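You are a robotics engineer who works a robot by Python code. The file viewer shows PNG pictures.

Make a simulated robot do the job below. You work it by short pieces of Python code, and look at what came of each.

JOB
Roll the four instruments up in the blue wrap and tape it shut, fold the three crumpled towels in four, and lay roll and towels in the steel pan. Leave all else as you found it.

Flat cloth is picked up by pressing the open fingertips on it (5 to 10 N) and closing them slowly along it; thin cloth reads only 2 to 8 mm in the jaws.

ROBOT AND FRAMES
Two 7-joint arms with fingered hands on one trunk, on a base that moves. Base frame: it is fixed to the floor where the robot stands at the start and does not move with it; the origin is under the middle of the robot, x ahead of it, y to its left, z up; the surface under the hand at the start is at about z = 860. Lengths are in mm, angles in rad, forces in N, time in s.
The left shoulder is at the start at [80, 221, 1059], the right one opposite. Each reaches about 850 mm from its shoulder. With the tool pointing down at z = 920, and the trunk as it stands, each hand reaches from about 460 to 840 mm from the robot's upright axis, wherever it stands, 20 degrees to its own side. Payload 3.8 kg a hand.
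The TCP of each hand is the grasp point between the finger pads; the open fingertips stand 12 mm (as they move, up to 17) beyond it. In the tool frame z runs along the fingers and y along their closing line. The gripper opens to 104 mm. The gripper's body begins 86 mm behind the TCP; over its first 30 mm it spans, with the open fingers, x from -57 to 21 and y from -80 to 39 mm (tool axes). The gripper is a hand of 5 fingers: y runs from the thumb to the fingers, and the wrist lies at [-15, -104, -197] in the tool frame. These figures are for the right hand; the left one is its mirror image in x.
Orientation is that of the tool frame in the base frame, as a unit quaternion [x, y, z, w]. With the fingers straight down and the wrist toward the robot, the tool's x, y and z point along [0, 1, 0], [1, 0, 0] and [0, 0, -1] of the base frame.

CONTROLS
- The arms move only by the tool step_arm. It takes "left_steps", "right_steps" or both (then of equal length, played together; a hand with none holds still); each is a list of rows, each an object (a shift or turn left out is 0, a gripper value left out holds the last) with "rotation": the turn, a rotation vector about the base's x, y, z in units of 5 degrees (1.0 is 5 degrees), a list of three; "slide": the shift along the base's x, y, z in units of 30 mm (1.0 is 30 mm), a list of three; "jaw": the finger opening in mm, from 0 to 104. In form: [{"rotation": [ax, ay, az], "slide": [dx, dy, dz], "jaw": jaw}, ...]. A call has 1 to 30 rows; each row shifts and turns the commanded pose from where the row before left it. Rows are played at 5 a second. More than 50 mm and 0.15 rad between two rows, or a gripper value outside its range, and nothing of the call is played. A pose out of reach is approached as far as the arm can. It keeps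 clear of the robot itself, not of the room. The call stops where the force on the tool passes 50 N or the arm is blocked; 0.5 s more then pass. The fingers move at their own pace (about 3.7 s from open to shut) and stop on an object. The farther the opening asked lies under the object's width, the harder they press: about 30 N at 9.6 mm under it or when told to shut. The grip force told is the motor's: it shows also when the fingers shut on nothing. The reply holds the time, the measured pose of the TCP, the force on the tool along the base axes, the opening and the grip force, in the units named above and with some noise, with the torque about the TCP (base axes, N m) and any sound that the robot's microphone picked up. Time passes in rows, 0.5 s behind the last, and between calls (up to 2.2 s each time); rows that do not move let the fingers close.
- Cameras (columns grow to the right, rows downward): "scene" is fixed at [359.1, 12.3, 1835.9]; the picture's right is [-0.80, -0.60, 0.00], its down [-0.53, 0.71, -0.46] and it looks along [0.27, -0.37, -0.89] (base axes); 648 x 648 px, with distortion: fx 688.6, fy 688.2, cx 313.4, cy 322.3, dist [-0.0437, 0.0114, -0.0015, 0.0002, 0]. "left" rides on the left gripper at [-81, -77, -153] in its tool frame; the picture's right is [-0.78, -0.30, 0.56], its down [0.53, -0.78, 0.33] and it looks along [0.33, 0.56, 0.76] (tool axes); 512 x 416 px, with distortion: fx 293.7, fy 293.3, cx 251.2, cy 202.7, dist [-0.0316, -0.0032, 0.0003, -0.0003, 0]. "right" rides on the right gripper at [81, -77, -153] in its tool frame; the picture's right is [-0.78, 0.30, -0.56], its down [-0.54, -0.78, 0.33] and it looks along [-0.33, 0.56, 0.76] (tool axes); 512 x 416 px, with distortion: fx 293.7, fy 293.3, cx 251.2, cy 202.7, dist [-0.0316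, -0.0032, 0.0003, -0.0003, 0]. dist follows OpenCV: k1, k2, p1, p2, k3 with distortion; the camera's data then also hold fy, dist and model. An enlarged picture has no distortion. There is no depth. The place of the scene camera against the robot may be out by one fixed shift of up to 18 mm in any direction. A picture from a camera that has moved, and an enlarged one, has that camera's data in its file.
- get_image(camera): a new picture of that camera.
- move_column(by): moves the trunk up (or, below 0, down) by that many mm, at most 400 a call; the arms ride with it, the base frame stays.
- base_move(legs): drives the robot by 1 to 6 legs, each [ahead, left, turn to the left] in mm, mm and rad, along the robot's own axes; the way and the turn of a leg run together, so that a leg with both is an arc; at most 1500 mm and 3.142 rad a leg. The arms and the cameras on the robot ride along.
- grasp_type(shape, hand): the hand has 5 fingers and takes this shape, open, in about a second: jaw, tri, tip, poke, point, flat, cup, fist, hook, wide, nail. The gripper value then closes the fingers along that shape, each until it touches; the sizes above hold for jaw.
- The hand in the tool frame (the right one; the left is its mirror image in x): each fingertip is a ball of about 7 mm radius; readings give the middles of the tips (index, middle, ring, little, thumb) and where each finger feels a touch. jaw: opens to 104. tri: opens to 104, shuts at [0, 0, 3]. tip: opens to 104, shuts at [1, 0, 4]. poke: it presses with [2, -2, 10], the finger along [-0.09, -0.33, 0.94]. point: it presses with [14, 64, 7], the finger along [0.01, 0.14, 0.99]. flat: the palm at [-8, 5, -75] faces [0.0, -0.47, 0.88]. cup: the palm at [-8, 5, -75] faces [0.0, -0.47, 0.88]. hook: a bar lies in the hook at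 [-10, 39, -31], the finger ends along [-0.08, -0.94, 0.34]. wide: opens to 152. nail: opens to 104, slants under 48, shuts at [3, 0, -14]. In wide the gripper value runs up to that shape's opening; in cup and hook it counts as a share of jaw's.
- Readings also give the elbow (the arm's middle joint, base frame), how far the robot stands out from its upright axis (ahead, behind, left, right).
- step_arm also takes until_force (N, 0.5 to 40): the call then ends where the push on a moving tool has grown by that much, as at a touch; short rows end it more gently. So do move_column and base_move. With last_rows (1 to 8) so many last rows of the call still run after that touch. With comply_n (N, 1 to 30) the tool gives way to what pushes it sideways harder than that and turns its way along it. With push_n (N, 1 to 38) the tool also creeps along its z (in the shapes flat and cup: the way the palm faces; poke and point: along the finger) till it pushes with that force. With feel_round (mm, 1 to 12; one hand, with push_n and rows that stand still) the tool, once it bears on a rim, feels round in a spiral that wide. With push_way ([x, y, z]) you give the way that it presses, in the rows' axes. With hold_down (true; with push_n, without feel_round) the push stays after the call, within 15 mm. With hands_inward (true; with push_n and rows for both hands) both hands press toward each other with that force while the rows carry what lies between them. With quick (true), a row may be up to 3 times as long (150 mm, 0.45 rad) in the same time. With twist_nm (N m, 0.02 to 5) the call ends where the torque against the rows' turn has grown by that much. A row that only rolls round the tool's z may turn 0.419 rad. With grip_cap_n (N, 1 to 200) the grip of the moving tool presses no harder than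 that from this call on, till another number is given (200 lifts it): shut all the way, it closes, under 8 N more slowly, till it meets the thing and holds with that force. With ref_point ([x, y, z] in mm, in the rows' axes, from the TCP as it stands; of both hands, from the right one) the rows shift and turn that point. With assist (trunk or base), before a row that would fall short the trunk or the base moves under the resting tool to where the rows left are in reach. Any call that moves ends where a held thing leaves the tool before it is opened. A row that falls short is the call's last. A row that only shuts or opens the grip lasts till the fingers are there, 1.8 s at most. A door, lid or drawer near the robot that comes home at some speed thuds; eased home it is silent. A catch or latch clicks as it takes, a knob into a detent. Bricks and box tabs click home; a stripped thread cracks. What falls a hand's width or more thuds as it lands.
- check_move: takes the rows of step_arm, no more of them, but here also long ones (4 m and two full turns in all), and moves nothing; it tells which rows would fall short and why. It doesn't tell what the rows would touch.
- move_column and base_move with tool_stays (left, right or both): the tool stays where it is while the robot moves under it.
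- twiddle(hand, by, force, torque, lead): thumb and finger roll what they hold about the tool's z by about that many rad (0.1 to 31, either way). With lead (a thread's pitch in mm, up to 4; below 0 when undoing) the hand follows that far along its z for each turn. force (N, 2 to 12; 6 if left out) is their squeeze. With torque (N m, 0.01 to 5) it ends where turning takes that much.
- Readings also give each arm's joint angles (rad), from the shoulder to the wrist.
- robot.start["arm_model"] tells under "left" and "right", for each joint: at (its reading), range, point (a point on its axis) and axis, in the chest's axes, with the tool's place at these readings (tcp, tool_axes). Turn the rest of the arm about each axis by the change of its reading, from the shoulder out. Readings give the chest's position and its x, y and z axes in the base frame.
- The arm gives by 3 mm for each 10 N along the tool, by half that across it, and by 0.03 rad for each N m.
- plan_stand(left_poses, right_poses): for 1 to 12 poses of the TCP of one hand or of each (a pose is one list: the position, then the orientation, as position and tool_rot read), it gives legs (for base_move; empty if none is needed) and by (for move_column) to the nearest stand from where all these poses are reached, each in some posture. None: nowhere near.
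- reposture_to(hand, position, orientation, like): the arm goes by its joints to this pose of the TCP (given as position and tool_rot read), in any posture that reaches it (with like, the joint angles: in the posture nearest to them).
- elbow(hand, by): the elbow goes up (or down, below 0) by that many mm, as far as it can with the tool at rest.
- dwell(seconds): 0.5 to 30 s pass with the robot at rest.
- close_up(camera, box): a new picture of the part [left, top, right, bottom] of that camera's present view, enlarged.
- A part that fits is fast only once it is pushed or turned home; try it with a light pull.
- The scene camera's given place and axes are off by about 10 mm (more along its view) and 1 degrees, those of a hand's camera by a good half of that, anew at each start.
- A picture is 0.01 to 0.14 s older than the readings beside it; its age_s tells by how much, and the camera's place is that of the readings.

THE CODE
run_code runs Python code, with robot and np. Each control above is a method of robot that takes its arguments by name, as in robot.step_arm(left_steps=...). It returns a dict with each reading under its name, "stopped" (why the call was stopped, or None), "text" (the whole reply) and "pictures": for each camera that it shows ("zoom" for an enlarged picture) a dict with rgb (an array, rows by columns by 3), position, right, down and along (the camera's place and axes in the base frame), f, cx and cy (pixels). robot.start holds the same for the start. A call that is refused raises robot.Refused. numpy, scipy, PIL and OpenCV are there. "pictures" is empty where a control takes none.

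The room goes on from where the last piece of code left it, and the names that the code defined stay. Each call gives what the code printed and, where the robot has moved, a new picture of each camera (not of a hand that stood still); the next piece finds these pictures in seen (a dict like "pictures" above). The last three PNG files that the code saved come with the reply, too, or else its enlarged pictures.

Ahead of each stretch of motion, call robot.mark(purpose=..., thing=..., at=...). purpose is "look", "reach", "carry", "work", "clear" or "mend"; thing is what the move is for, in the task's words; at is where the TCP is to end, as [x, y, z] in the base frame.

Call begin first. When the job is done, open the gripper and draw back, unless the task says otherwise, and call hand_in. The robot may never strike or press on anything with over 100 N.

Request:
begin()

```text
The code runs in /workdir/runs/start0.
t: 0.0
left_position: [595.3, -17.2, 1134.7]
left_tool_rot: [0.709, 0.705, 0.001, 0.003]
left_wrist_force: [0.0, 0.0, 0.0]
left_moment: [0.0, 0.0, 0.0]
left_grip_width: 103.7
left_grip_force: 0.1
left_shape: jaw
left_fingertips: [[-6.1, 57.4, 2.5], [10.1, 59.5, 3.8], [28.2, 60.3, 0.0], [43.1, 57.1, -19.0], [-0.4, -58.7, 1.9]]
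left_joint angles: [2.206, 0.202, -1.267, 1.239, 1.244, -1.709, 0.97]
left_elbow: [347.2, 252.0, 1177.0]
right_position: [340.1, -425.8, 1161.3]
right_tool_rot: [0.707, 0.707, 0.0, 0.003]
right_wrist_force: [0.0, 0.0, 0.0]
right_moment: [0.0, 0.0, 0.0]
right_grip_width: 103.7
right_grip_force: 0.0
right_shape: jaw
right_fingertips: [[6.4, 58.4, 2.9], [-10.9, 58.7, 3.1], [-27.9, 59.2, 0.5], [-43.1, 57.1, -19.7], [-0.2, -59.4, 2.3]]
right_joint angles: [0.084, 1.524, 1.271, 1.932, 1.707, -2.007, 0.347]
right_elbow: [91.0, -513.9, 1071.9]
trunk travel left (down, up): [-147.0, 309.0]
robot x, y, heading: [1.4, 0.2, -0.001]
stands out: [670.0, 320.0, 330.0, 570.0]
chest position: [42.0, -0.1, 1068.5]
chest axes: [[0.9689, 0.0001, -0.2474], [0.0, 1.0, 0.0001], [0.2474, -0.0001, 0.9689]]
at 0 s; pictures: scene, right, left
```

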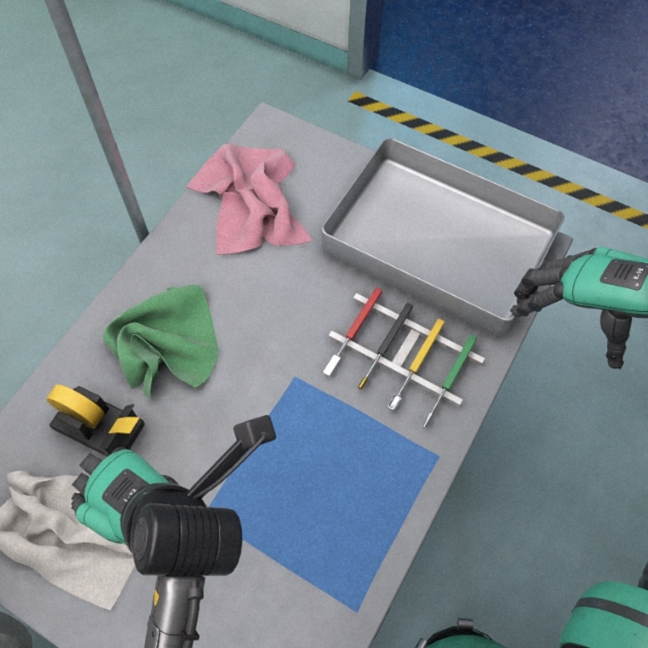

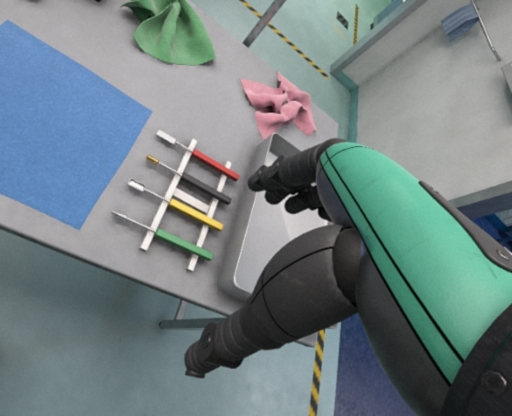

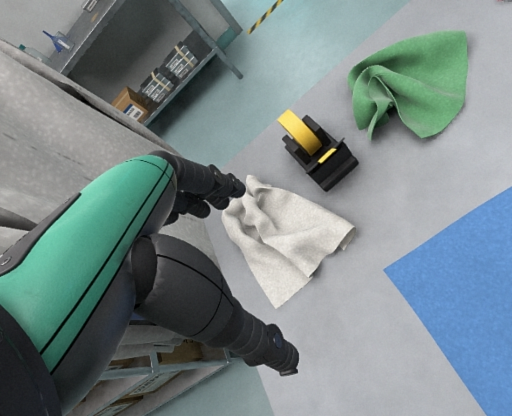

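```python
import numpy as np, cv2, json
from PIL import Image
print(robot.start.keys())
for k,v in robot.start['pictures'].items():
    print(k,{a:(b if a!='rgb' else b.shape) for a,b in v.items()})
print(json.dumps(robot.start['arm_model'],default=str))
print([m for m in dir(robot) if not m.startswith('_')])
for i,b in enumerate([[20,350,180,510],[300,270,500,470],[170,120,330,280]]):
    r=robot.close_up(camera='scene',box=b)
    p=r['pictures']['zoom']
    print({a:(b if a!='rgb' else b.shape) for a,b in p.items()})
    Image.fromarray(p['rgb']).save(f'z{i}.png')
```

```text
dict_keys(['stopped', 'text', 't', 'left_position', 'left_tool_rot', 'left_wrist_force', 'left_moment', 'left_grip_width', 'left_grip_force', 'left_shape', 'left_fingertips', 'left_joint angles', 'left_elbow', 'right_position', 'right_tool_rot', 'right_wrist_force', 'right_moment', 'right_grip_width', 'right_grip_force', 'right_shape', 'right_fingertips', 'right_joint angles', 'right_elbow', 'trunk travel left (down, up)', 'robot x, y, heading', 'stands out', 'chest position', 'chest axes', 'pictures', 'arm_model'])
scene {'position': array([ 359.1,   12.3, 1835.9]), 'right': array([-0.8014, -0.5982,  0.    ]), 'down': array([-0.5321,  0.7129, -0.4567]), 'along': array([ 0.2732, -0.366 , -0.8896]), 'f': 688.6, 'cx': 313.4, 'cy': 322.3, 'fy': 688.2, 'dist': array([-0.0437,  0.0114, -0.0015,  0.0002,  0.    ]), 'model': 'radial', 'age_s': 0.019, 'rgb': (648, 648, 3)}
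right {'position': array([ 263. , -344.8, 1313.7]), 'right': array([ 0.2941, -0.7748,  0.5596]), 'down': array([-0.7748, -0.5361, -0.3352]), 'along': array([ 0.5597, -0.335 , -0.7579]), 'f': 293.7, 'cx': 251.2, 'cy': 202.7, 'fy': 293.3, 'dist': array([-0.0316, -0.0032,  0.0003, -0.0003,  0.    ]), 'model': 'radial', 'age_s': 0.043, 'rgb': (416, 512, 3)}
left {'position': array([ 517.2,  -98.4, 1287.4]), 'right': array([-0.2956, -0.7753, -0.5582]), 'down': array([-0.7719,  0.5381, -0.3385]), 'along': array([ 0.5627,  0.3309, -0.7576]), 'f': 293.7, 'cx': 251.2, 'cy': 202.7, 'fy': 293.3, 'dist': array([-0.0316, -0.0032,  0.0003, -0.0003,  0.    ]), 'model': 'radial', 'age_s': 0.048, 'rgb': (416, 512, 3)}
{"left": {"at": [2.20679, 0.20333, -1.26728, 1.23866, 1.24407, -1.70798, 0.96953], "range": [[-1.15192, 2.96706], [-0.40143, 2.56563], [-2.56563, 2.56563], [0.03491, 2.51327], [-2.86234, 2.86234], [-2.00713, 2.00713], [-3.00197, 3.00197]], "point": [[39.6, 152.2, 0.2], [39.6, 221.2, 0.2], [108.7, 238.9, 51.2], [269.0, 252.5, 180.6], [316.0, 181.4, 248.6], [368.5, -1.0, 365.8], [411.6, -1.3, 331.7]], "axis": [[0.0, -1.0, 0.0001], [-0.5942, 0.0001, 0.8043], [-0.7878, -0.2019, -0.5819], [0.6155, -0.2929, -0.7317], [-0.2354, 0.8176, -0.5254], [-0.5147, -0.5635, -0.6462], [-0.7845, 0.0054, 0.6201]], "slides": [false, false, false, false, false, false, false], "tcp": [519.4, -17.1, 201.4], "tool_axes": [[0.0059, 1.0, -0.0013], [0.9674, -0.0054, 0.2533], [0.2533, -0.0027, -0.9674]]}, "right": {"at": [0.08412, 1.52367, 1.26973, 1.93278, 1.70641, -2.00695, 0.34715], "range": [[-1.15192, 2.96706], [-0.40143, 2.56563], [-2.56563, 2.56563], [0.03491, 2.51327], [-2.86234, 2.86234], [-2.00713, 2.00713], [-3.00197, 3.00197]], "point": [[39.6, -152.0, 0.2], [39.6, -221.0, 0.2], [40.0, -308.5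, -3.9], [47.1, -514.0, 15.4], [70.5, -509.4, 121.8], [115.0, -439.9, 329.0], [158.1, -440.0, 294.8]], "axis": [[0.0, -1.0, 0.0001], [-0.9964, 0.0, -0.0843], [0.0039, -0.9989, -0.0469], [-0.9766, -0.0139, 0.2146], [0.1997, 0.3117, 0.929], [0.2111, -0.9395, 0.2699], [0.783, -0.0028, -0.6221]], "slides": [false, false, false, false, false, false, false], "tcp": [265.6, -425.6, 164.2], "tool_axes": [[0.0006, 1.0, -0.0038], [0.968, 0.0004, 0.2509], [0.2509, -0.0038, -0.968]]}}
['Refused', 'start']
{'position': array([ 359.1,   12.3, 1835.9]), 'right': array([-0.8014, -0.5982,  0.    ]), 'down': array([-0.5321,  0.7129, -0.4567]), 'along': array([ 0.2732, -0.366 , -0.8896]), 'f': 2734.4, 'cx': 1178.7, 'cy': -109.1, 'age_s': 0.019, 'rgb': (648, 648, 3)}
{'position': array([ 359.1,   12.3, 1835.9]), 'right': array([-0.8014, -0.5982,  0.    ]), 'down': array([-0.5321,  0.7129, -0.4567]), 'along': array([ 0.2732, -0.366 , -0.8896]), 'f': 2217.6, 'cx': 43.4, 'cy': 168.8, 'age_s': 0.019, 'rgb': (648, 648, 3)}
{'position': array([ 359.1,   12.3, 1835.9]), 'right': array([-0.8014, -0.5982,  0.    ]), 'down': array([-0.5321,  0.7129, -0.4567]), 'along': array([ 0.2732, -0.366 , -0.8896]), 'f': 2772.0, 'cx': 580.5, 'cy': 818.2, 'age_s': 0.019, 'rgb': (648, 648, 3)}
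at 0 s; pictures: z0.png, z1.png, z2.png
```

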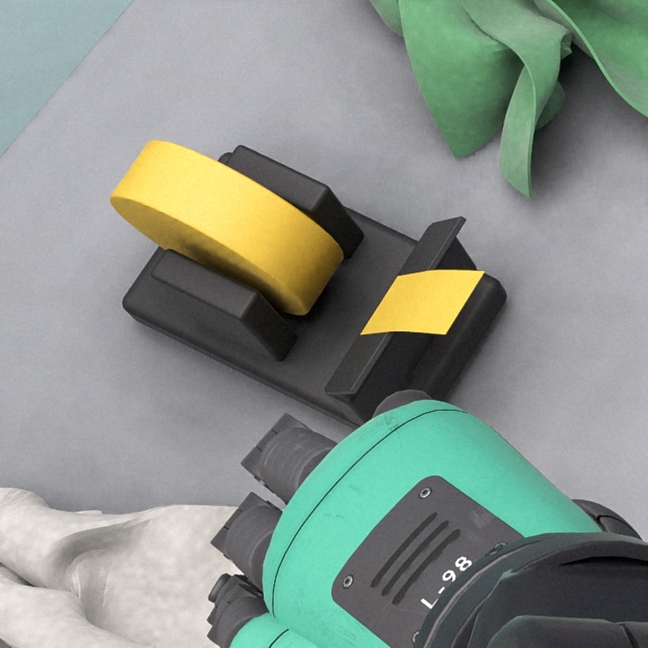

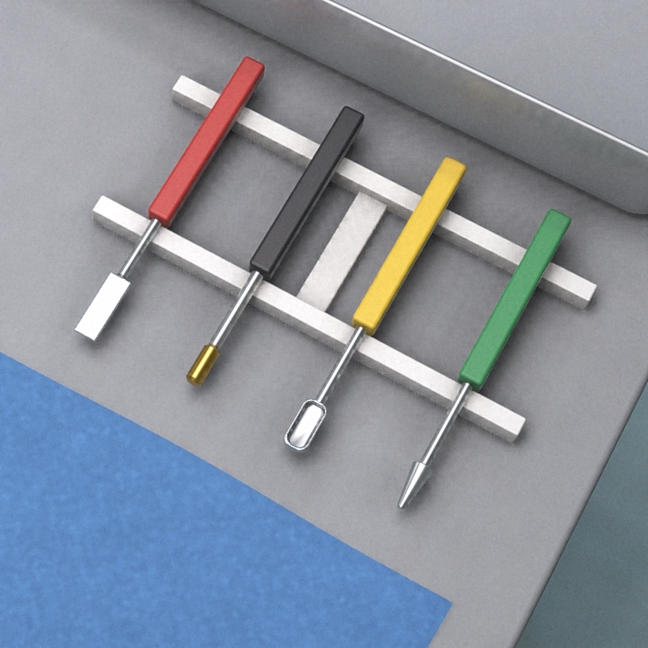

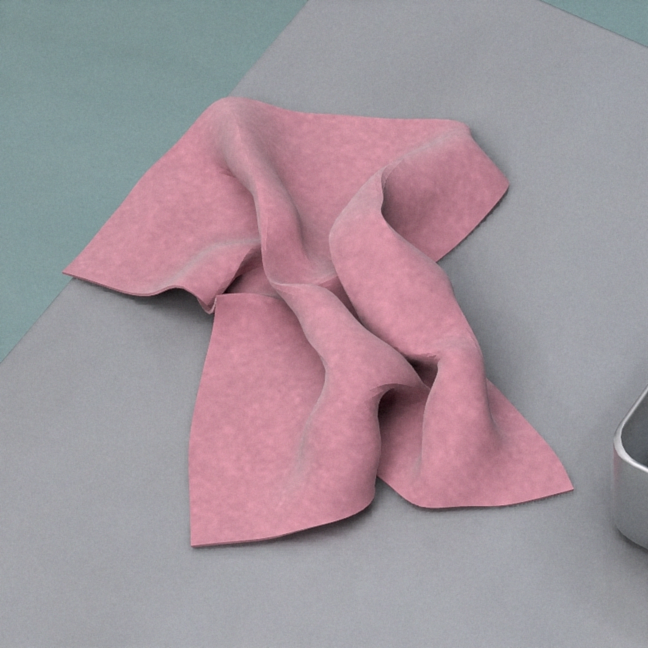

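```python
from scipy.spatial.transform import Rotation as Rot
def cam_R(p): return np.array([p['right'],p['down'],p['along']],float)
def proj(p,X):
    X=np.asarray(X,float); sh=X.shape[:-1]
    c=(X.reshape(-1,3)-p['position'])@cam_R(p).T
    x=c[:,0]/c[:,2]; y=c[:,1]/c[:,2]
    if 'dist' in p:
        k1,k2,p1,p2,k3=p['dist']; r2=x*x+y*y
        r2=np.minimum(r2,3)
        d=1+k1*r2+k2*r2**2+k3*r2**3
        x,y=x*d+2*p1*x*y+p2*(r2+2*x*x), y*d+p1*(r2+2*y*y)+2*p2*x*y
    u=np.stack([p['f']*x+p['cx'],p.get('fy',p['f'])*y+p['cy']],-1)
    u[c[:,2]<=1]=-1e4
    return u.reshape(sh+(2,))
def ray(p,uv):
    K=np.array([[p['f'],0,p['cx']],[0,p.get('fy',p['f']),p['cy']],[0,0,1]])
    n=cv2.undistortPoints(np.array([[uv]],float),K,np.array(p['dist'],float) if 'dist' in p else None)[0,0]
    d=cam_R(p).T@np.array([n[0],n[1],1.]); return d/np.linalg.norm(d)
def hit(p,uv,z=860):
    d=ray(p,uv); o=np.array(p['position'],float); return o+d*(z-o[2])/d[2]
def tri(*obs):
    A=np.zeros((3,3));b=np.zeros(3)
    for p,uv in obs:
        d=ray(p,uv);M=np.eye(3)-np.outer(d,d);A+=M;b+=M@p['position']
    X=np.linalg.solve(A,b)
    res=[np.linalg.norm(np.cross(ray(p,uv),X-p['position'])) for p,uv in obs]
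    return X.round(1),np.round(res,1)
def topview(p,xr,yr,z=860,s=1.0,grid=50,name=None):
    # image: up = +x, left = +y
    xs=np.arange(xr[1],xr[0],-1/s); ys=np.arange(yr[1],yr[0],-1/s)
    X=np.stack(list(np.meshgrid(xs,ys,indexing='ij'))+[np.full((len(xs),len(ys)),z)],-1)
    u=proj(p,X).astype(np.float32)
    im=cv2.remap(np.ascontiguousarray(p['rgb']),u[...,0],u[...,1],cv2.INTER_CUBIC)
    if grid:
        o=im.copy()
        for x in np.arange(np.ceil(xr[0]/grid)*grid,xr[1],grid):
            r=int(round((xr[1]-x)*s)); cv2.line(o,(0,r),(o.shape[1],r),(255,255,0),1)
        for y in np.arange(np.ceil(yr[0]/grid)*grid,yr[1],grid):
            c=int(round((yr[1]-y)*s)); cv2.line(o,(c,0),(c,o.shape[0]),(255,255,0),1)
        im=cv2.addWeighted(im,0.75,o,0.25,0)
        for x in np.arange(np.ceil(xr[0]/grid)*grid,xr[1],grid):
            r=int(round((xr[1]-x)*s)); cv2.putText(im,str(int(x)),(2,r-2),0,0.4,(255,255,255),1)
        for y in np.arange(np.ceil(yr[0]/grid)*grid,yr[1],grid):
            c=int(round((yr[1]-y)*s)); cv2.putText(im,str(int(y)),(c+2,12),0,0.4,(255,255,255),1)
    if name: Image.fromarray(im).save(name)
    return im
P0=robot.start['pictures']
topview(P0['scene'],(200,950),(-850,300),name='t0.png')
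topview(P0['left'],(200,950),(-850,300),name='t1.png')
topview(P0['right'],(200,950),(-850,300),name='t2.png')
```

```text
at 0 s; pictures: t0.png, t1.png, t2.png
```

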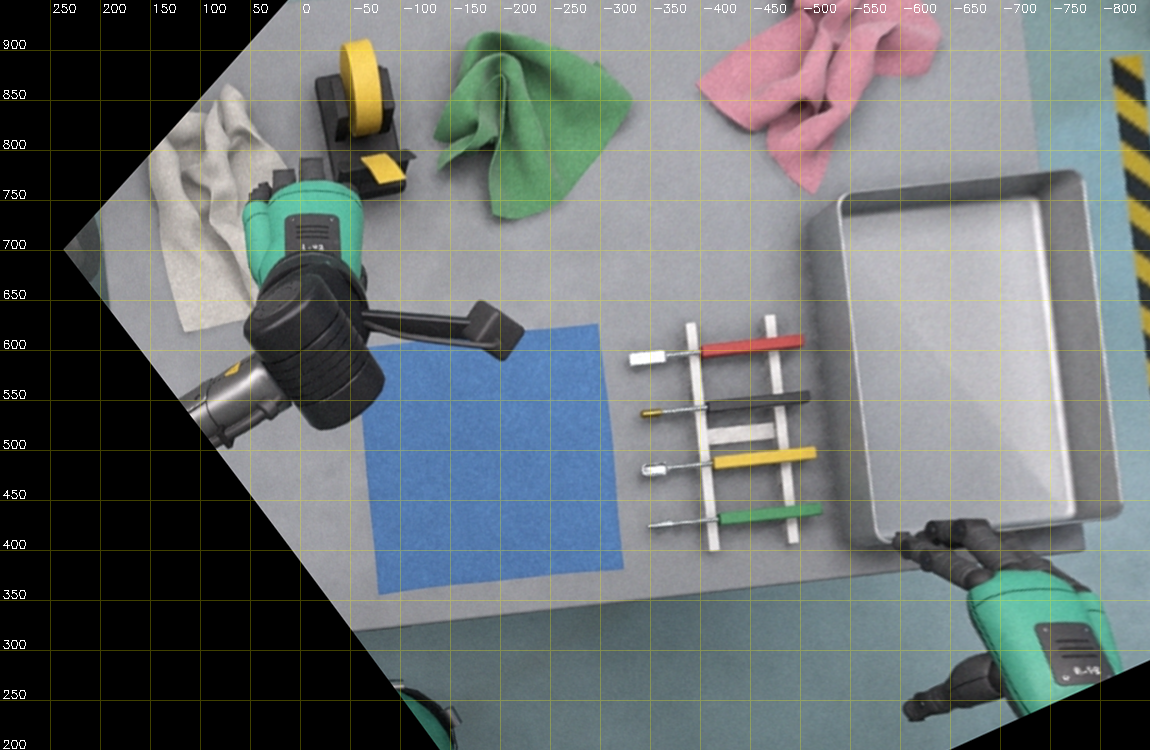

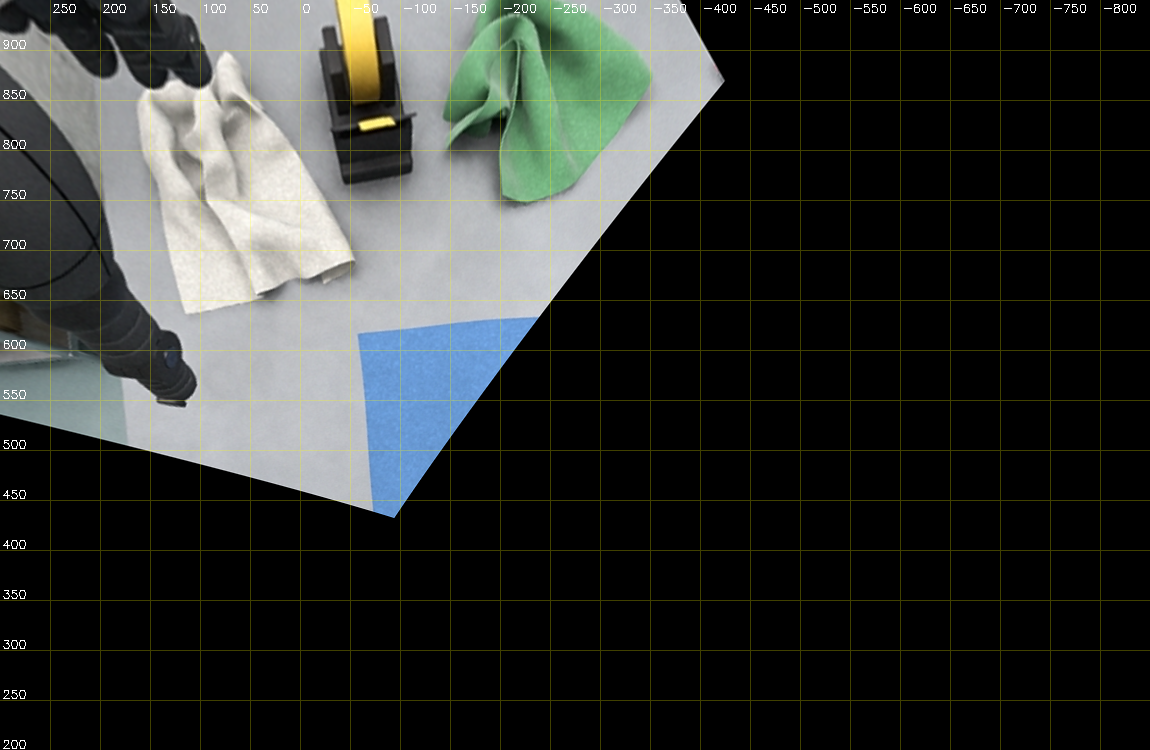

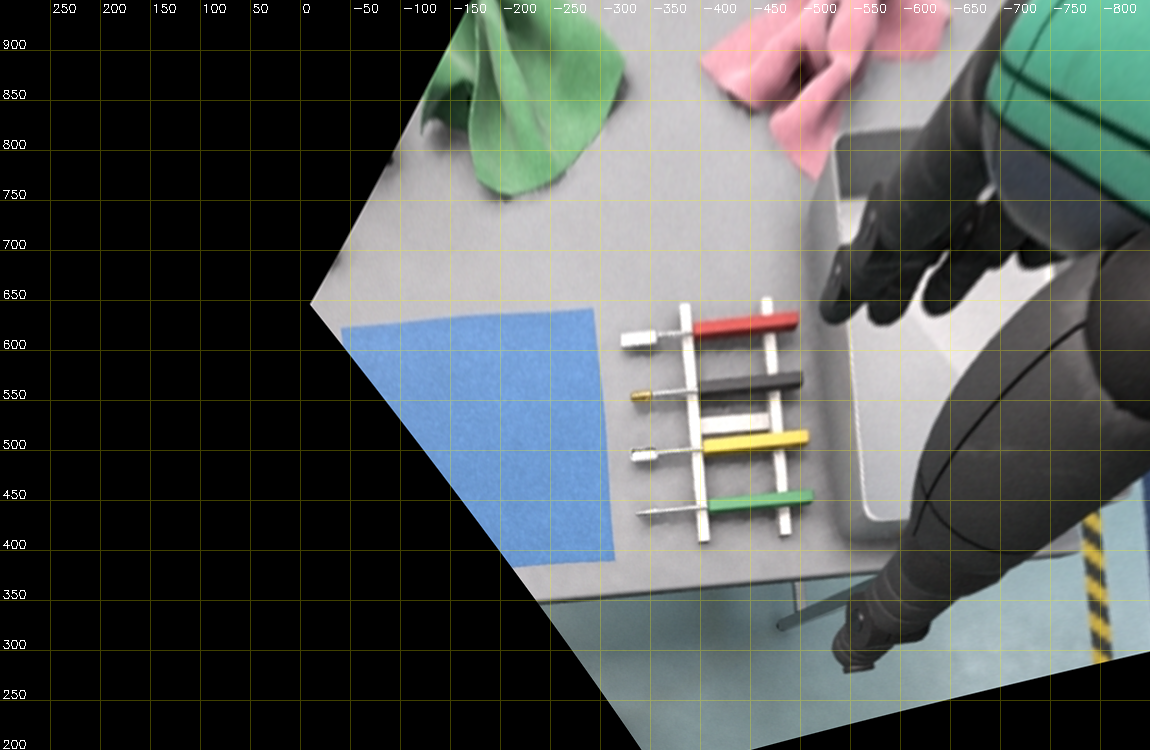

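```python
def zoom(cam,box,name=None):
    p=robot.close_up(camera=cam,box=[int(round(v)) for v in box])['pictures']['zoom']
    if name: Image.fromarray(p['rgb']).save(name)
    return p
ZL_disp=zoom('left',[265,95,375,200],'z0.png')
ZL_white=zoom('left',[205,165,370,315],'z1.png')
ZS_green=zoom('scene',[90,270,230,410],'z2.png')
```

```text
at 0 s; pictures: z0.png, z1.png, z2.png
```

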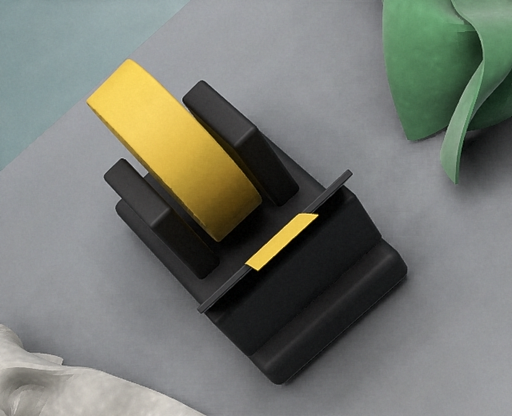

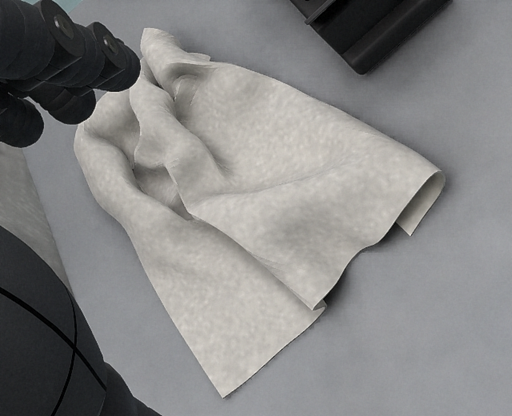

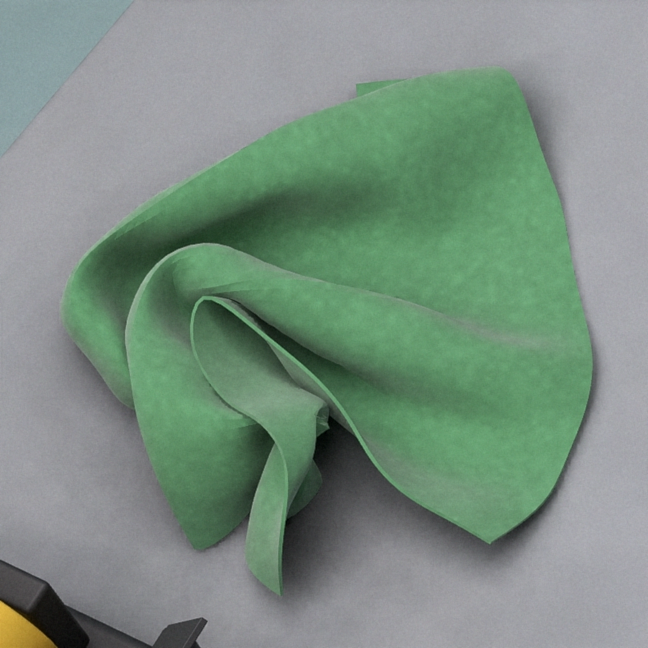

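```python
ZL_green=zoom('left',[335,20,480,150],'z0.png')
ZR_rack=zoom('right',[95,120,260,280],'z1.png')
ZR_pink=zoom('right',[230,60,330,150],'z2.png')
```

```text
at 0 s; pictures: z0.png, z1.png, z2.png
```

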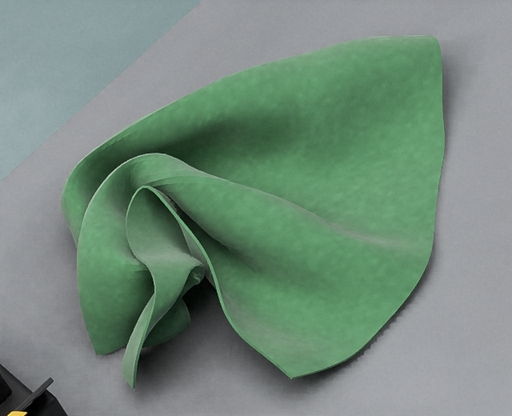

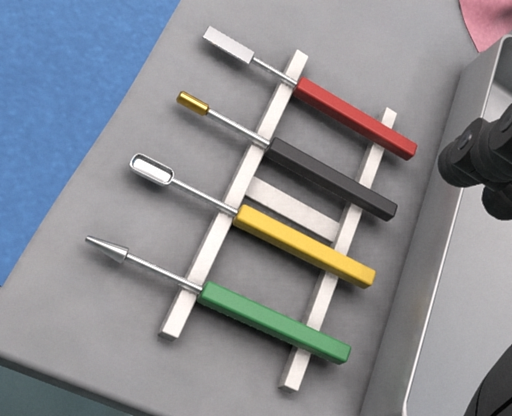

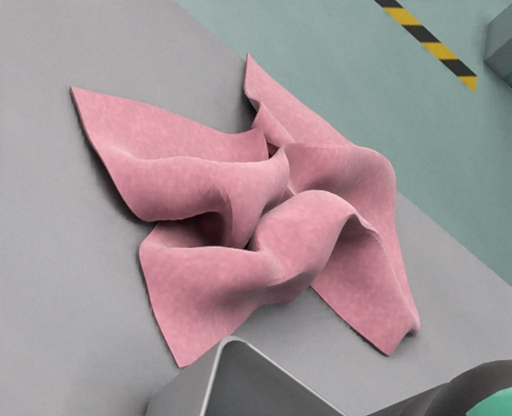

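```python
import time,os
print(os.cpu_count())
ZS_disp=zoom('scene',[20,350,180,510]); ZS_rack=zoom('scene',[300,270,500,470]); ZS_pink=zoom('scene',[170,120,330,280])
M=[('gtip',ZS_rack,(401,506),ZR_rack,(86,238)),('gold',ZS_rack,(194,381),ZR_rack,(178,96)),('redend',ZS_rack,(254,60),ZR_rack,(415,148)),
('greenend',ZS_rack,(561,212),ZR_rack,(348,349)),
('pA',ZS_pink,(191,545),ZR_pink,(71,87)),('pB',ZS_pink,(573,489),ZR_pink,(180,367)),('pC',ZS_pink,(63,271),ZR_pink,(248,54)),('pD',ZS_pink,(508,186),ZR_pink,(390,356)),
('g1',ZS_green,(490,543),ZL_green,(291,378)),('g2',ZS_green,(281,597),ZL_green,(133,388)),
('tape rootL',ZS_disp,(360,334),ZL_disp,(246,263)),('tape endL',ZS_disp,(446,334),ZL_disp,(257,270)),('tape endR',ZS_disp,(485,271),ZL_disp,(319,214)),('tape rootR',ZS_disp,(396,276),ZL_disp,(302,213)),
('bladeL',ZS_disp,(325,392),ZL_disp,(198,308)),('bladeR',ZS_disp,(462,216),ZL_disp,(349,170))]
for n,a,ua,b,ub in M: print(n,tri((a,ua),(b,ub)))
ZS_t=zoom('scene',[95,395,155,455],'z0.png')
ZL_t=zoom('left',[300,135,355,180],'z1.png')
ZS_w=zoom('scene',[0,450,180,630],'z2.png')
```

```text
2
gtip (array([ 421.9, -336. ,  894.6]), array([1.1, 1.1]))
gold (array([ 530. , -331.2,  892.7]), array([1.8, 1.8]))
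redend (array([ 600.4, -482.9,  900.7]), array([1.4, 1.4]))
greenend (array([ 437. , -494. ,  909.9]), array([0.5, 0.5]))
pA (array([ 858.7, -392.1,  878.3]), array([5., 5.]))
pB (array([ 749.4, -507.5,  876.3]), array([3.5, 3.5]))
pC (array([ 996.1, -469. ,  875.9]), array([6.3, 6.3]))
pD (array([ 869.8, -622.8,  873.6]), array([5.6, 5.6]))
g1 (array([ 689. , -170.3,  978.7]), array([3., 3.]))
g2 (array([ 744.9, -130.7,  940. ]), array([6.2, 6.2]))
tape rootL (array([758. , -60.4, 946.7]), array([8.1, 8.1]))
tape endL (array([ 704.9,  -69.8, 1015.9]), array([6.4, 6.4]))
tape endR (array([ 706.1,  -91.6, 1021.1]), array([5.9, 5.9]))
tape rootR (array([761.3, -83.8, 948.5]), array([9.1, 9.1]))
bladeL (array([755. , -38.3, 943.9]), array([7.9, 7.9]))
bladeR (array([ 739.8, -105.4,  985.4]), array([5.8, 5.8]))
at 0 s; pictures: z0.png, z1.png, z2.png
```

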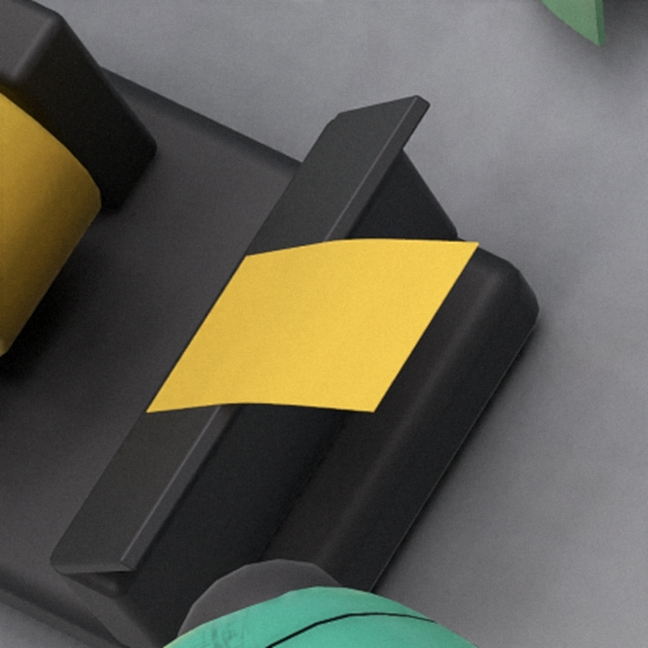

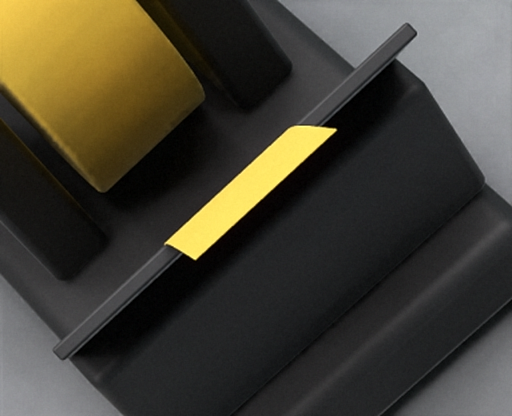

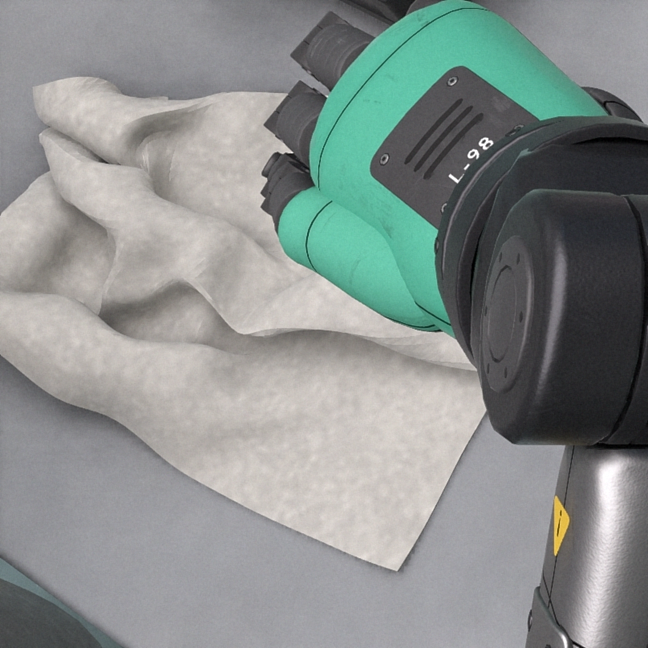

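```python
def tool_R(q): return Rot.from_quat(q).as_matrix()
S=robot.start
def tips_world(S,h):
    return np.array(S[h+'_position'])+np.array(S[h+'_fingertips'])@tool_R(S[h+'_tool_rot']).T
def draw_pts(p,X,name=None,rad=None):
    im=np.ascontiguousarray(p['rgb']).copy()
    for x in np.atleast_2d(X):
        u=proj(p,x); 
        r=3 if rad is None else int(p['f']*rad/((x-p['position'])@p['along']))
        cv2.circle(im,(int(round(u[0])),int(round(u[1]))),r,(255,0,0),1)
    if name: Image.fromarray(im).save(name)
    return im
ZS_rh=zoom('scene',[500,240,640,380]); draw_pts(ZS_rh,tips_world(S,'right'),'z0.png',7)
ZR_f=zoom('right',[170,160,330,400]); draw_pts(ZR_f,tips_world(S,'right'),'z1.png',7)
ZL_f=zoom('left',[170,160,330,400]); draw_pts(ZL_f,tips_world(S,'left'),'z2.png',7)
```

```text
at 0 s; pictures: z0.png, z1.png, z2.png
```

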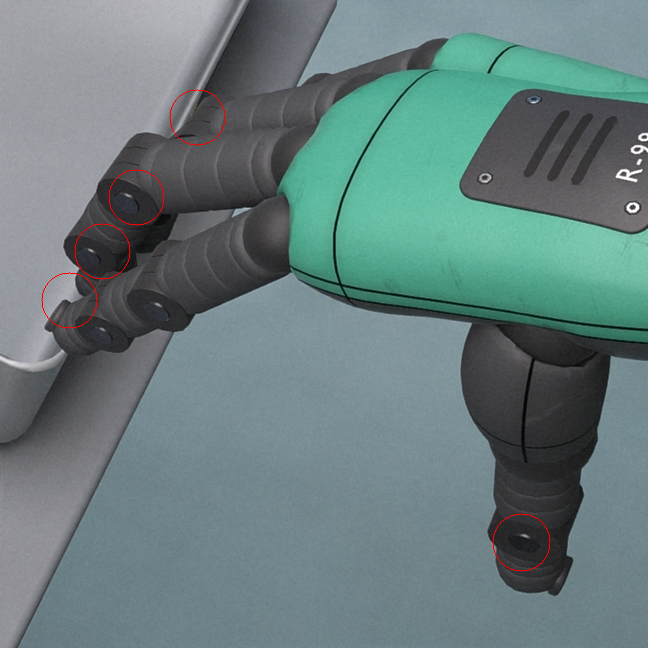

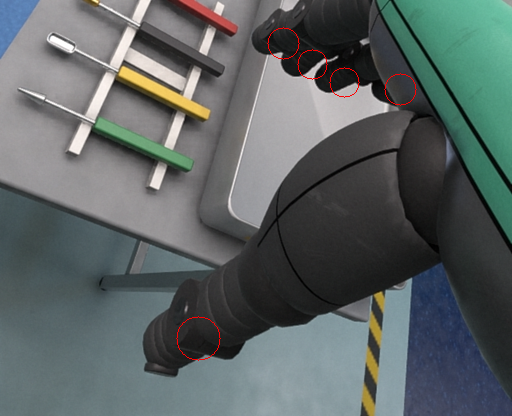

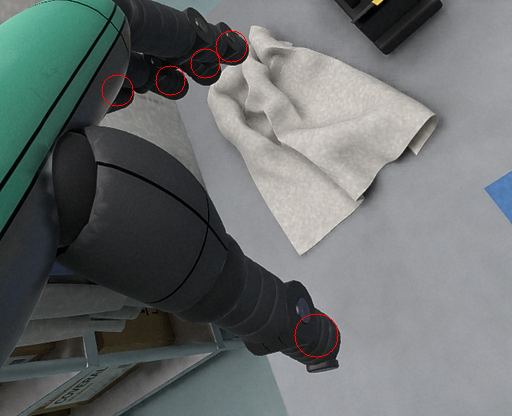

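```python
def blue_mask(im):
    im=im.astype(int); return ((im[...,2]-im[...,0])>55)&(im[...,2]>110)&((im[...,1]-im[...,0])>20)
def corner_in_zoom(p,maskf=blue_mask):
    m=maskf(p['rgb']).astype(np.uint8)
    m=cv2.morphologyEx(m,cv2.MORPH_OPEN,np.ones((3,3),np.uint8))
    c=max(cv2.findContours(m,cv2.RETR_EXTERNAL,cv2.CHAIN_APPROX_NONE)[0],key=cv2.contourArea)
    a=cv2.approxPolyDP(c,6,True)[:,0]
    H,W=m.shape
    return [tuple(int(t) for t in v) for v in a if 8<v[0]<W-8 and 8<v[1]<H-8]
WC={}
for n,cam,u in [('FR','scene',(295,377)),('NR','scene',(439,457)),('NL','scene',(358,608)),('FR','right',(152,110)),('NR','right',(80,229)),('FL','left',(385,270))]:
    p=zoom(cam,[u[0]-40,u[1]-38,u[0]+40,u[1]+38]); c=corner_in_zoom(p); print(n,cam,c,[hit(p,k).round(1) for k in c]); WC[n,cam]=(p,c[0])
Z1=zoom('scene',[0,90,330,420],'z0.png')
Z2=zoom('right',[100,0,360,160],'z1.png')
Z3=zoom('left',[200,0,512,220],'z2.png')
```

```text
FR scene [(111, 629), (321, 318)] [array([ 619.5, -225.1,  860. ]), array([ 626.1, -297.4,  860. ])]
NR scene [(330, 318)] [array([ 380.5, -323.4,  860. ])]
NL scene [(317, 362)] [array([354.6, -78.2, 860. ])]
FR right [(260, 217)] [array([ 641.8, -293.3,  860. ])]
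NR right [(256, 211)] [array([ 390. , -315.2,  860. ])]
FL left [(241, 203)] [array([616.3, -57.5, 860. ])]
at 0 s; pictures: z0.png, z1.png, z2.png
```

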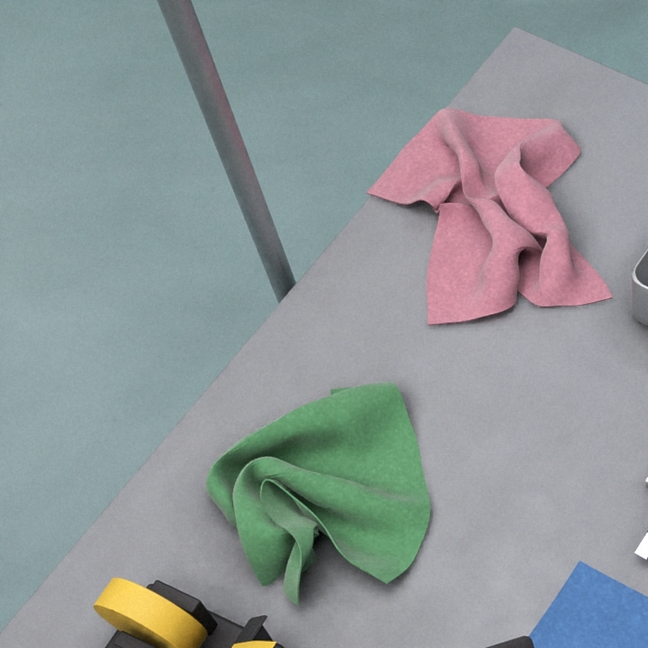

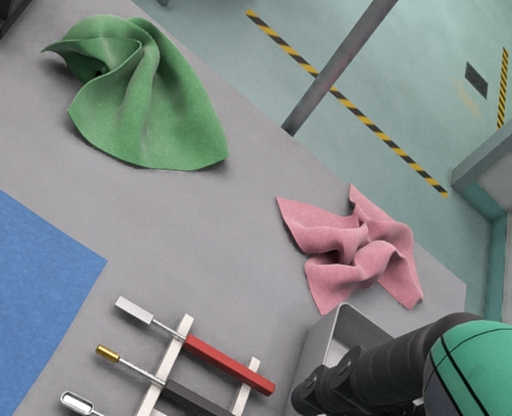

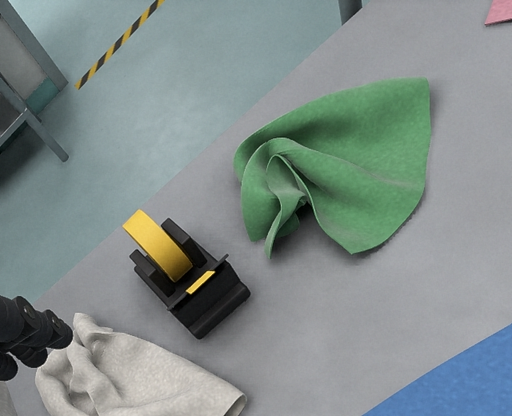

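```python
from scipy.optimize import least_squares
def tag(p,cam):
    p['cam']=cam; return p
for p,c in [(ZS_disp,'scene'),(ZS_rack,'scene'),(ZS_pink,'scene'),(ZS_green,'scene'),(ZS_t,'scene'),(ZS_w,'scene'),(ZS_rh,'scene'),(Z1,'scene'),
            (ZL_disp,'left'),(ZL_white,'left'),(ZL_green,'left'),(ZL_t,'left'),(ZL_f,'left'),(Z3,'left'),(ZR_rack,'right'),(ZR_pink,'right'),(ZR_f,'right'),(Z2,'right')]: tag(p,c)
for (n,c),(p,u) in WC.items(): tag(p,c)
for c in P0: tag(P0[c],c)
WC['FR','scene']=(WC['FR','scene'][0],(321,318))
CAL={c:np.zeros(6) for c in ['scene','left','right']}
def fix(p,cal=None):
    cal=CAL if cal is None else cal
    if p.get('fixed'): return p
    d=cal[p['cam']]; R=cam_R(p)   # offsets in camera axes
    q=dict(p); q['position']=np.array(p['position'])+R.T@d[:3]
    R2=Rot.from_rotvec(d[3:]).as_matrix()@R
    q['right'],q['down'],q['along']=R2; q['fixed']=True
    return q
def zoom(cam,box,name=None):
    p=robot.close_up(camera=cam,box=[int(round(v)) for v in box])['pictures']['zoom']
    if name: Image.fromarray(p['rgb']).save(name)
    return tag(p,cam)
# observations: (name,[(pic,uv)..],constraint)  constraint: None, ('z',dz,sigma), ('X',xyz,sigma)
tw=tips_world(S,'right'); tl=tips_world(S,'left')
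OBS=[('FR',[WC['FR','scene'],WC['FR','right']],('z',1,1)),('NR',[WC['NR','scene'],WC['NR','right']],('z',1,1)),
('gtip',[(ZS_rack,(401,506)),(ZR_rack,(86,238))],None),('gold',[(ZS_rack,(194,381)),(ZR_rack,(178,96))],None),
('redend',[(ZS_rack,(254,60)),(ZR_rack,(415,148))],None),('greenend',[(ZS_rack,(561,212)),(ZR_rack,(348,349))],None),
('pA',[(ZS_pink,(191,545)),(ZR_pink,(71,87)),(Z3,(485,24))],('z',2,2)),('pB',[(ZS_pink,(573,489)),(ZR_pink,(180,367))],('z',2,2)),
('pC',[(ZS_pink,(63,271)),(ZR_pink,(248,54))],('z',2,3)),('pD',[(ZS_pink,(508,186)),(ZR_pink,(390,356))],('z',2,2)),
('g1',[(ZS_green,(490,543)),(ZL_green,(291,378)),(Z2,(68,112))],None),('g2',[(ZS_green,(281,597)),(ZL_green,(133,388)),(Z2,(41,51))],None),
('w1',[(ZS_w,(398,571)),(ZL_white,(223,398))],('z',2,2)),
('tapeL',[(ZS_t,(374,412)),(ZL_t,(195,260))],None),('tapeR',[(ZS_t,(478,243)),(ZL_t,(336,128))],None),
('bladeL',[(ZS_t,(122,571)),(ZL_t,(54,350))],None),('bladeR',[(ZS_t,(418,97)),(ZL_t,(407,23))],None),
('tabFR',[(Z1,(515,28)),(Z2,(466,286))],('z',0,1)),
('r_idx',[(ZR_f,(267,40)),(ZS_rh,(76,325))],('X',tw[0],2)),('r_mid',[(ZR_f,(296,62))],('X',tw[1],2)),('r_th',[(ZR_f,(166,342)),(ZS_rh,(530,567))],('X',tw[4],2)),
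('l_idx',[(ZL_f,(234,49))],('X',tl[0],1.5)),('l_mid',[(ZL_f,(207,68))],('X',tl[1],1.5)),('l_ring',[(ZL_f,(174,84))],('X',tl[2],1.5)),('l_th',[(ZL_f,(318,337))],('X',tl[4],2)),
]
ZT=860.; ZTprior=(860,6)
def bundle(verbose=True):
    global ZT
    X0=[]
    for n,o,c in OBS:
        if c and c[0]=='X': X0.append(np.array(c[1],float))
        elif c and c[0]=='z': X0.append(hit(fix(o[0][0]),o[0][1],ZT+c[1]))
        else: X0.append(tri(*[(fix(p),u) for p,u in o])[0])
    cams=['scene','left','right']
    def res(v):
        cal={c:v[6*i:6*i+6] for i,c in enumerate(cams)}; zt=v[18]; X=v[19:].reshape(-1,3); r=[]
        r+=list(cal['scene'][:3]/[12,12,16])+list(cal['scene'][3:]/0.015)
        for c in cams[1:]: r+=list(cal[c][:3]/5)+list(cal[c][3:]/0.009)
        r.append((zt-ZTprior[0])/ZTprior[1])
        for (n,o,c),x in zip(OBS,X):
            for p,u in o:
                q=fix(p,cal); dist=np.linalg.norm(x-q['position'])
                r+=list((proj(q,x)-u)/q['f']*dist/(1.0+dist/1500))
            if c and c[0]=='z': r.append((x[2]-zt-c[1])/c[2])
            if c and c[0]=='X': r+=list((x-c[1])/c[2])
        return np.array(r)
    v0=np.concatenate([CAL[c] for c in cams]+[[ZT],np.ravel(X0)])
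    s=least_squares(res,v0,loss='soft_l1',x_scale=np.array(([1]*3+[.002]*3)*3+[1]*(len(v0)-18)))
    for i,c in enumerate(cams): CAL[c]=s.x[6*i:6*i+6].copy(); print(c,CAL[c][:3].round(1),np.degrees(CAL[c][3:]).round(2))
    ZT=s.x[18]; print('ZT',ZT,'cost',s.cost)
    X=s.x[19:].reshape(-1,3); out={}
    for (n,o,c),x in zip(OBS,X):
        out[n]=x
        if verbose: print(n,x.round(1),[round(float(np.linalg.norm(np.cross(ray(fix(p),u),x-fix(p)['position']))),1) for p,u in o], (x-c[1]).round(1) if c and c[0]=='X' else '')
    return out
PT=bundle()
for k,(p,u) in WC.items(): print(k,hit(fix(p),u,ZT+1).round(1))
topview(fix(P0['scene']),(250,1080),(-850,300),z=ZT,name='t0.png');
```

```text
scene [-5.1 -3.2 -9. ] [-0.55 -0.02 -0.99]
left [-0.3 -2.  -0.2] [ 0.15  0.24 -0.1 ]
right [7.  0.7 3.6] [ 0.12 -0.11  0.49]
ZT 865.3950417825583 cost 4.5564878415822045
FR [ 637.8 -302.5  866.4] [0.5, 0.2] 
NR [ 390.2 -324.9  866.3] [0.4, 0.2] 
gtip [ 431.7 -345.6  877.2] [0.4, 0.2] 
gold [ 542.5 -340.8  878.7] [0.4, 0.2] 
redend [ 612.3 -496.1  891.6] [0.3, 0.2] 
greenend [ 445.5 -507.7  897.7] [0.3, 0.2] 
pA [ 878.5 -405.2  868. ] [0.2, 0.4, 0.1] 
pB [ 764.8 -522.2  867.5] [0.2, 0.2] 
pC [1017.8 -484.2  867.7] [0.4, 0.2] 
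pD [ 886.1 -640.1  867.5] [1.1, 0.8] 
g1 [ 743.8 -195.3  882.8] [0.3, 0.2, 0.3] 
g2 [ 786.5 -141.6  883.1] [0.5, 0.1, 0.2] 
w1 [634.9 112.8 867.4] [0.1, 0.1] 
tapeL [729.1 -71.9 990.9] [0.4, 0.3] 
tapeR [733.8 -95.5 990.7] [0.2, 0.1] 
bladeL [759.4 -42.8 948.8] [0.5, 0.3] 
bladeR [ 771.8 -111.3  949.6] [0.1, 0.1] 
tabFR [1033.5 -729.2  865.3] [0.5, 0.4] 
r_idx [ 398.8 -419.7 1158.8] [0.1, 0.4] [ 0.3 -0.3  0.2]
r_mid [ 398.8 -436.6 1158.4] [0.0] [-0.   0.1 -0.1]
r_th [ 279.9 -425.2 1158.4] [0.0, 0.6] [-0.9  0.8 -0.4]
l_idx [ 652.7  -23.6 1132.6] [0.0] [0. 0. 0.]
l_mid [ 654.6   -7.1 1131.2] [0.3] [-0.3  0.3 -0.1]
l_ring [ 655.6   10.5 1134.7] [0.2] [-0.2 -0.2 -0.3]
l_th [ 537.2  -17.3 1132.5] [0.1] [0.6 0.  0.1]
('FR', 'scene') [ 638.1 -303.   866.4]
('NR', 'scene') [ 390.1 -324.4  866.4]
('NL', 'scene') [368.  -77.6 866.4]
('FR', 'right') [ 637.7 -302.4  866.4]
('NR', 'right') [ 390.2 -325.1  866.4]
('FL', 'left') [616.4 -56.6 866.4]
at 0 s; pictures: t0.png
```

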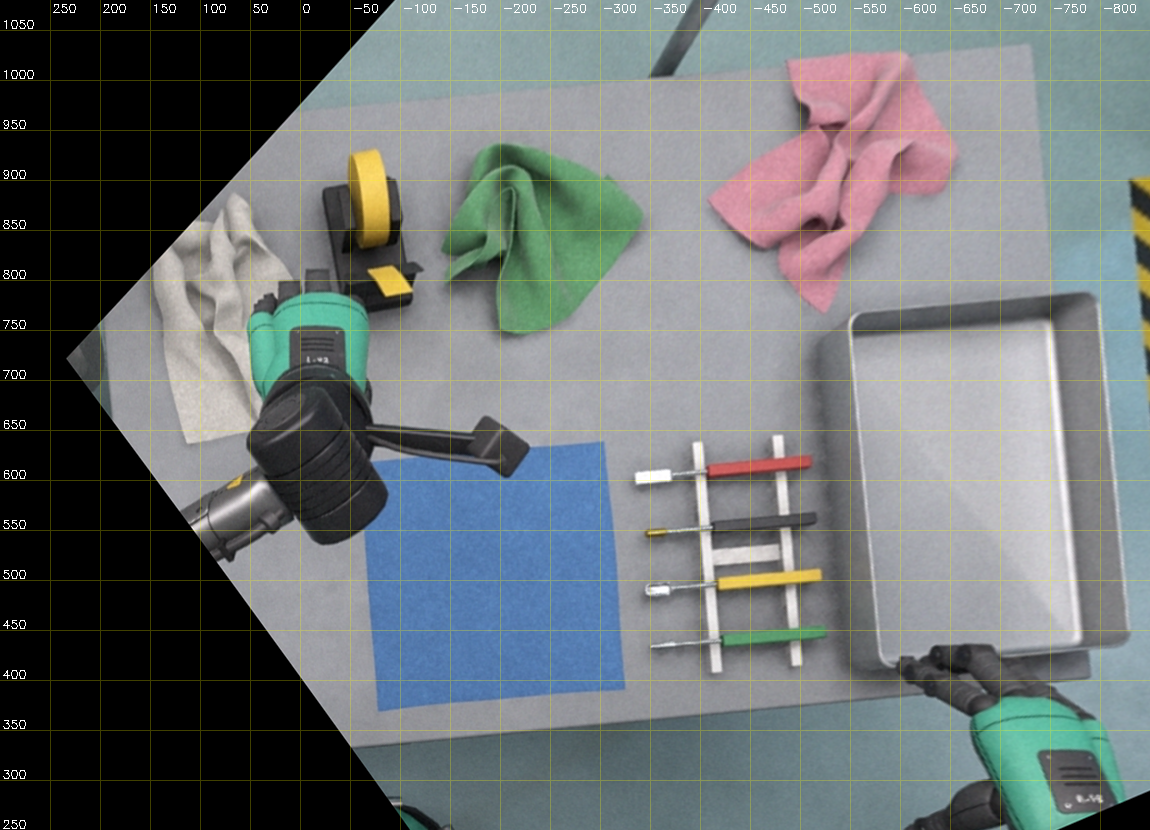

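```python
AM=robot.start['arm_model']
def rodr(a,t):
    K=np.array([[0,-a[2],a[1]],[a[2],0,-a[0]],[-a[1],a[0],0]]); return np.eye(3)+np.sin(t)*K+(1-np.cos(t))*K@K
ARM={h:dict(at=np.array(AM[h]['at']),pt=np.array(AM[h]['point']),ax=np.array([np.array(a)/np.linalg.norm(a) for a in AM[h]['axis']]),rg=np.array(AM[h]['range']),tcp=np.array(AM[h]['tcp']),R=Rot.from_matrix(np.array(AM[h]['tool_axes']).T).as_matrix()) for h in ['left','right']}
def fk(h,q):
    A=ARM[h]; R=np.eye(3); t=np.zeros(3); pts=[];axs=[]
    for i in range(7):
        pts.append(R@A['pt'][i]+t); axs.append(R@A['ax'][i])
        Ri=rodr(A['ax'][i],q[i]-A['at'][i]); t=t+R@(A['pt'][i]-Ri@A['pt'][i]); R=R@Ri
    return R@A['tcp']+t,R@A['R'],np.array(pts),np.array(axs)
def chest_of(S): return np.array(S['chest position'],float),Rot.from_matrix(np.array(S['chest axes']).T).as_matrix()
def ik(h,p,R,q0,chest,iters=60,mid=0.0):
    cp,cR=chest; p=cR.T@(np.array(p)-cp); R=cR.T@R; q=np.array(q0,float); rg=ARM[h]['rg']
    for it in range(iters):
        x,Rx,pts,axs=fk(h,q)
        e=np.r_[(p-x)/300,Rot.from_matrix(R@Rx.T).as_rotvec()]
        if np.linalg.norm(e)<2e-4 and (mid==0 or it>15): break
        J=np.vstack([np.cross(axs,x-pts).T/300,axs.T]); free=np.ones(7,bool)
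        for k in range(3):
            Jf=J*free; Ji=Jf.T@np.linalg.inv(Jf@Jf.T+1e-3*np.eye(6)); dq=Ji@e
            if mid and it<iters-10:
                u=(q-rg.mean(1))/((rg[:,1]-rg[:,0])/2); dq+=(np.eye(7)-Ji@Jf)@(-mid*u**5)*free
            bad=((q+dq<rg[:,0])|(q+dq>rg[:,1]))&free&((q<=rg[:,0]+1e-6)|(q>=rg[:,1]-1e-6))
            if not bad.any(): break
            free&=~bad
        m=np.abs(dq).max(); q=np.clip(q+dq*min(1,0.3/max(m,1e-9)),rg[:,0],rg[:,1])
    x,Rx,pts,axs=fk(h,q)
    err=np.linalg.norm(p-x)+300*np.linalg.norm(Rot.from_matrix(R@Rx.T).as_rotvec())
    marg=np.minimum(q-rg[:,0],rg[:,1]-q).min()
    return q,err,marg,pts@cR.T+cp
R0=np.array([[0,1,0],[1,0,0],[0,0,-1]],float).T
TH=np.radians(4.95)
def Rz(d): return Rot.from_euler('z',d,degrees=True).as_matrix()
def ori(yaw=0,pitch=0,roll=0):
    # yaw: deg about base z (0 = fingers ahead); pitch>0: fingertips swing ahead (wrist goes back/down); roll>0: fingertips swing to tool +x
    return Rz(yaw)@Rot.from_euler('y',-pitch,degrees=True).as_matrix()@Rot.from_euler('x',roll,degrees=True).as_matrix()@R0
def quat(R): return [float(v) for v in Rot.from_matrix(R).as_quat()]
def pose(p,R): return [float(v) for v in p]+quat(R)
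for h in ARM:
    x,Rx,pts,axs=fk(h,ARM[h]['at']); print(h,[ (Rx.T@(k-x)).round(0) for k in pts[3:]],(Rx.T@axs[6]).round(3), np.linalg.norm(pts[3]-pts[1]),np.linalg.norm(pts[5]-pts[3]))
for ps in ([pose([440,-440,885],ori(5)),pose([610,-440,885],ori(5)),pose([390,-200,870],ori(5))],
           [pose([450,-230,880],ori(5,40)),pose([560,-230,880],ori(5,-40))],[pose([450,-230,880],ori(5,40)),pose([450,-230,880],ori(5,-40))],[pose([765,-522,870],ori(0))],[pose([880,-405,870],ori(0))]):
    r=robot.plan_stand(right_poses=ps); print(r.get('text'))
```

```text
left [array([ 268., -249.,  -44.]), array([ 197., -186.,  -98.]), array([  15., -104., -197.]), array([  15.,  -71., -153.])] [-0.    -0.602 -0.799] 293.5101531463605 329.3349966219807
right [array([ -88., -249.,   90.]), array([ -84., -200.,   -8.]), array([ -15., -104., -197.]), array([ -15.,  -71., -153.])] [0.    0.602 0.799] 293.48984650239606 329.3116760760238
legs: [[0.0, -75.0, 0.0]]
by: 100.0
legs: [[0.0, 0.0, 0.262]]
by: 100.0
legs: []
by: 100.0
legs: [[150.0, -150.0, 0.0]]
by: 0.0
legs: [[150.0, -150.0, 0.0], [0.0, 0.0, 0.262]]
by: 0.0
at 0 s; pictures: scene
```

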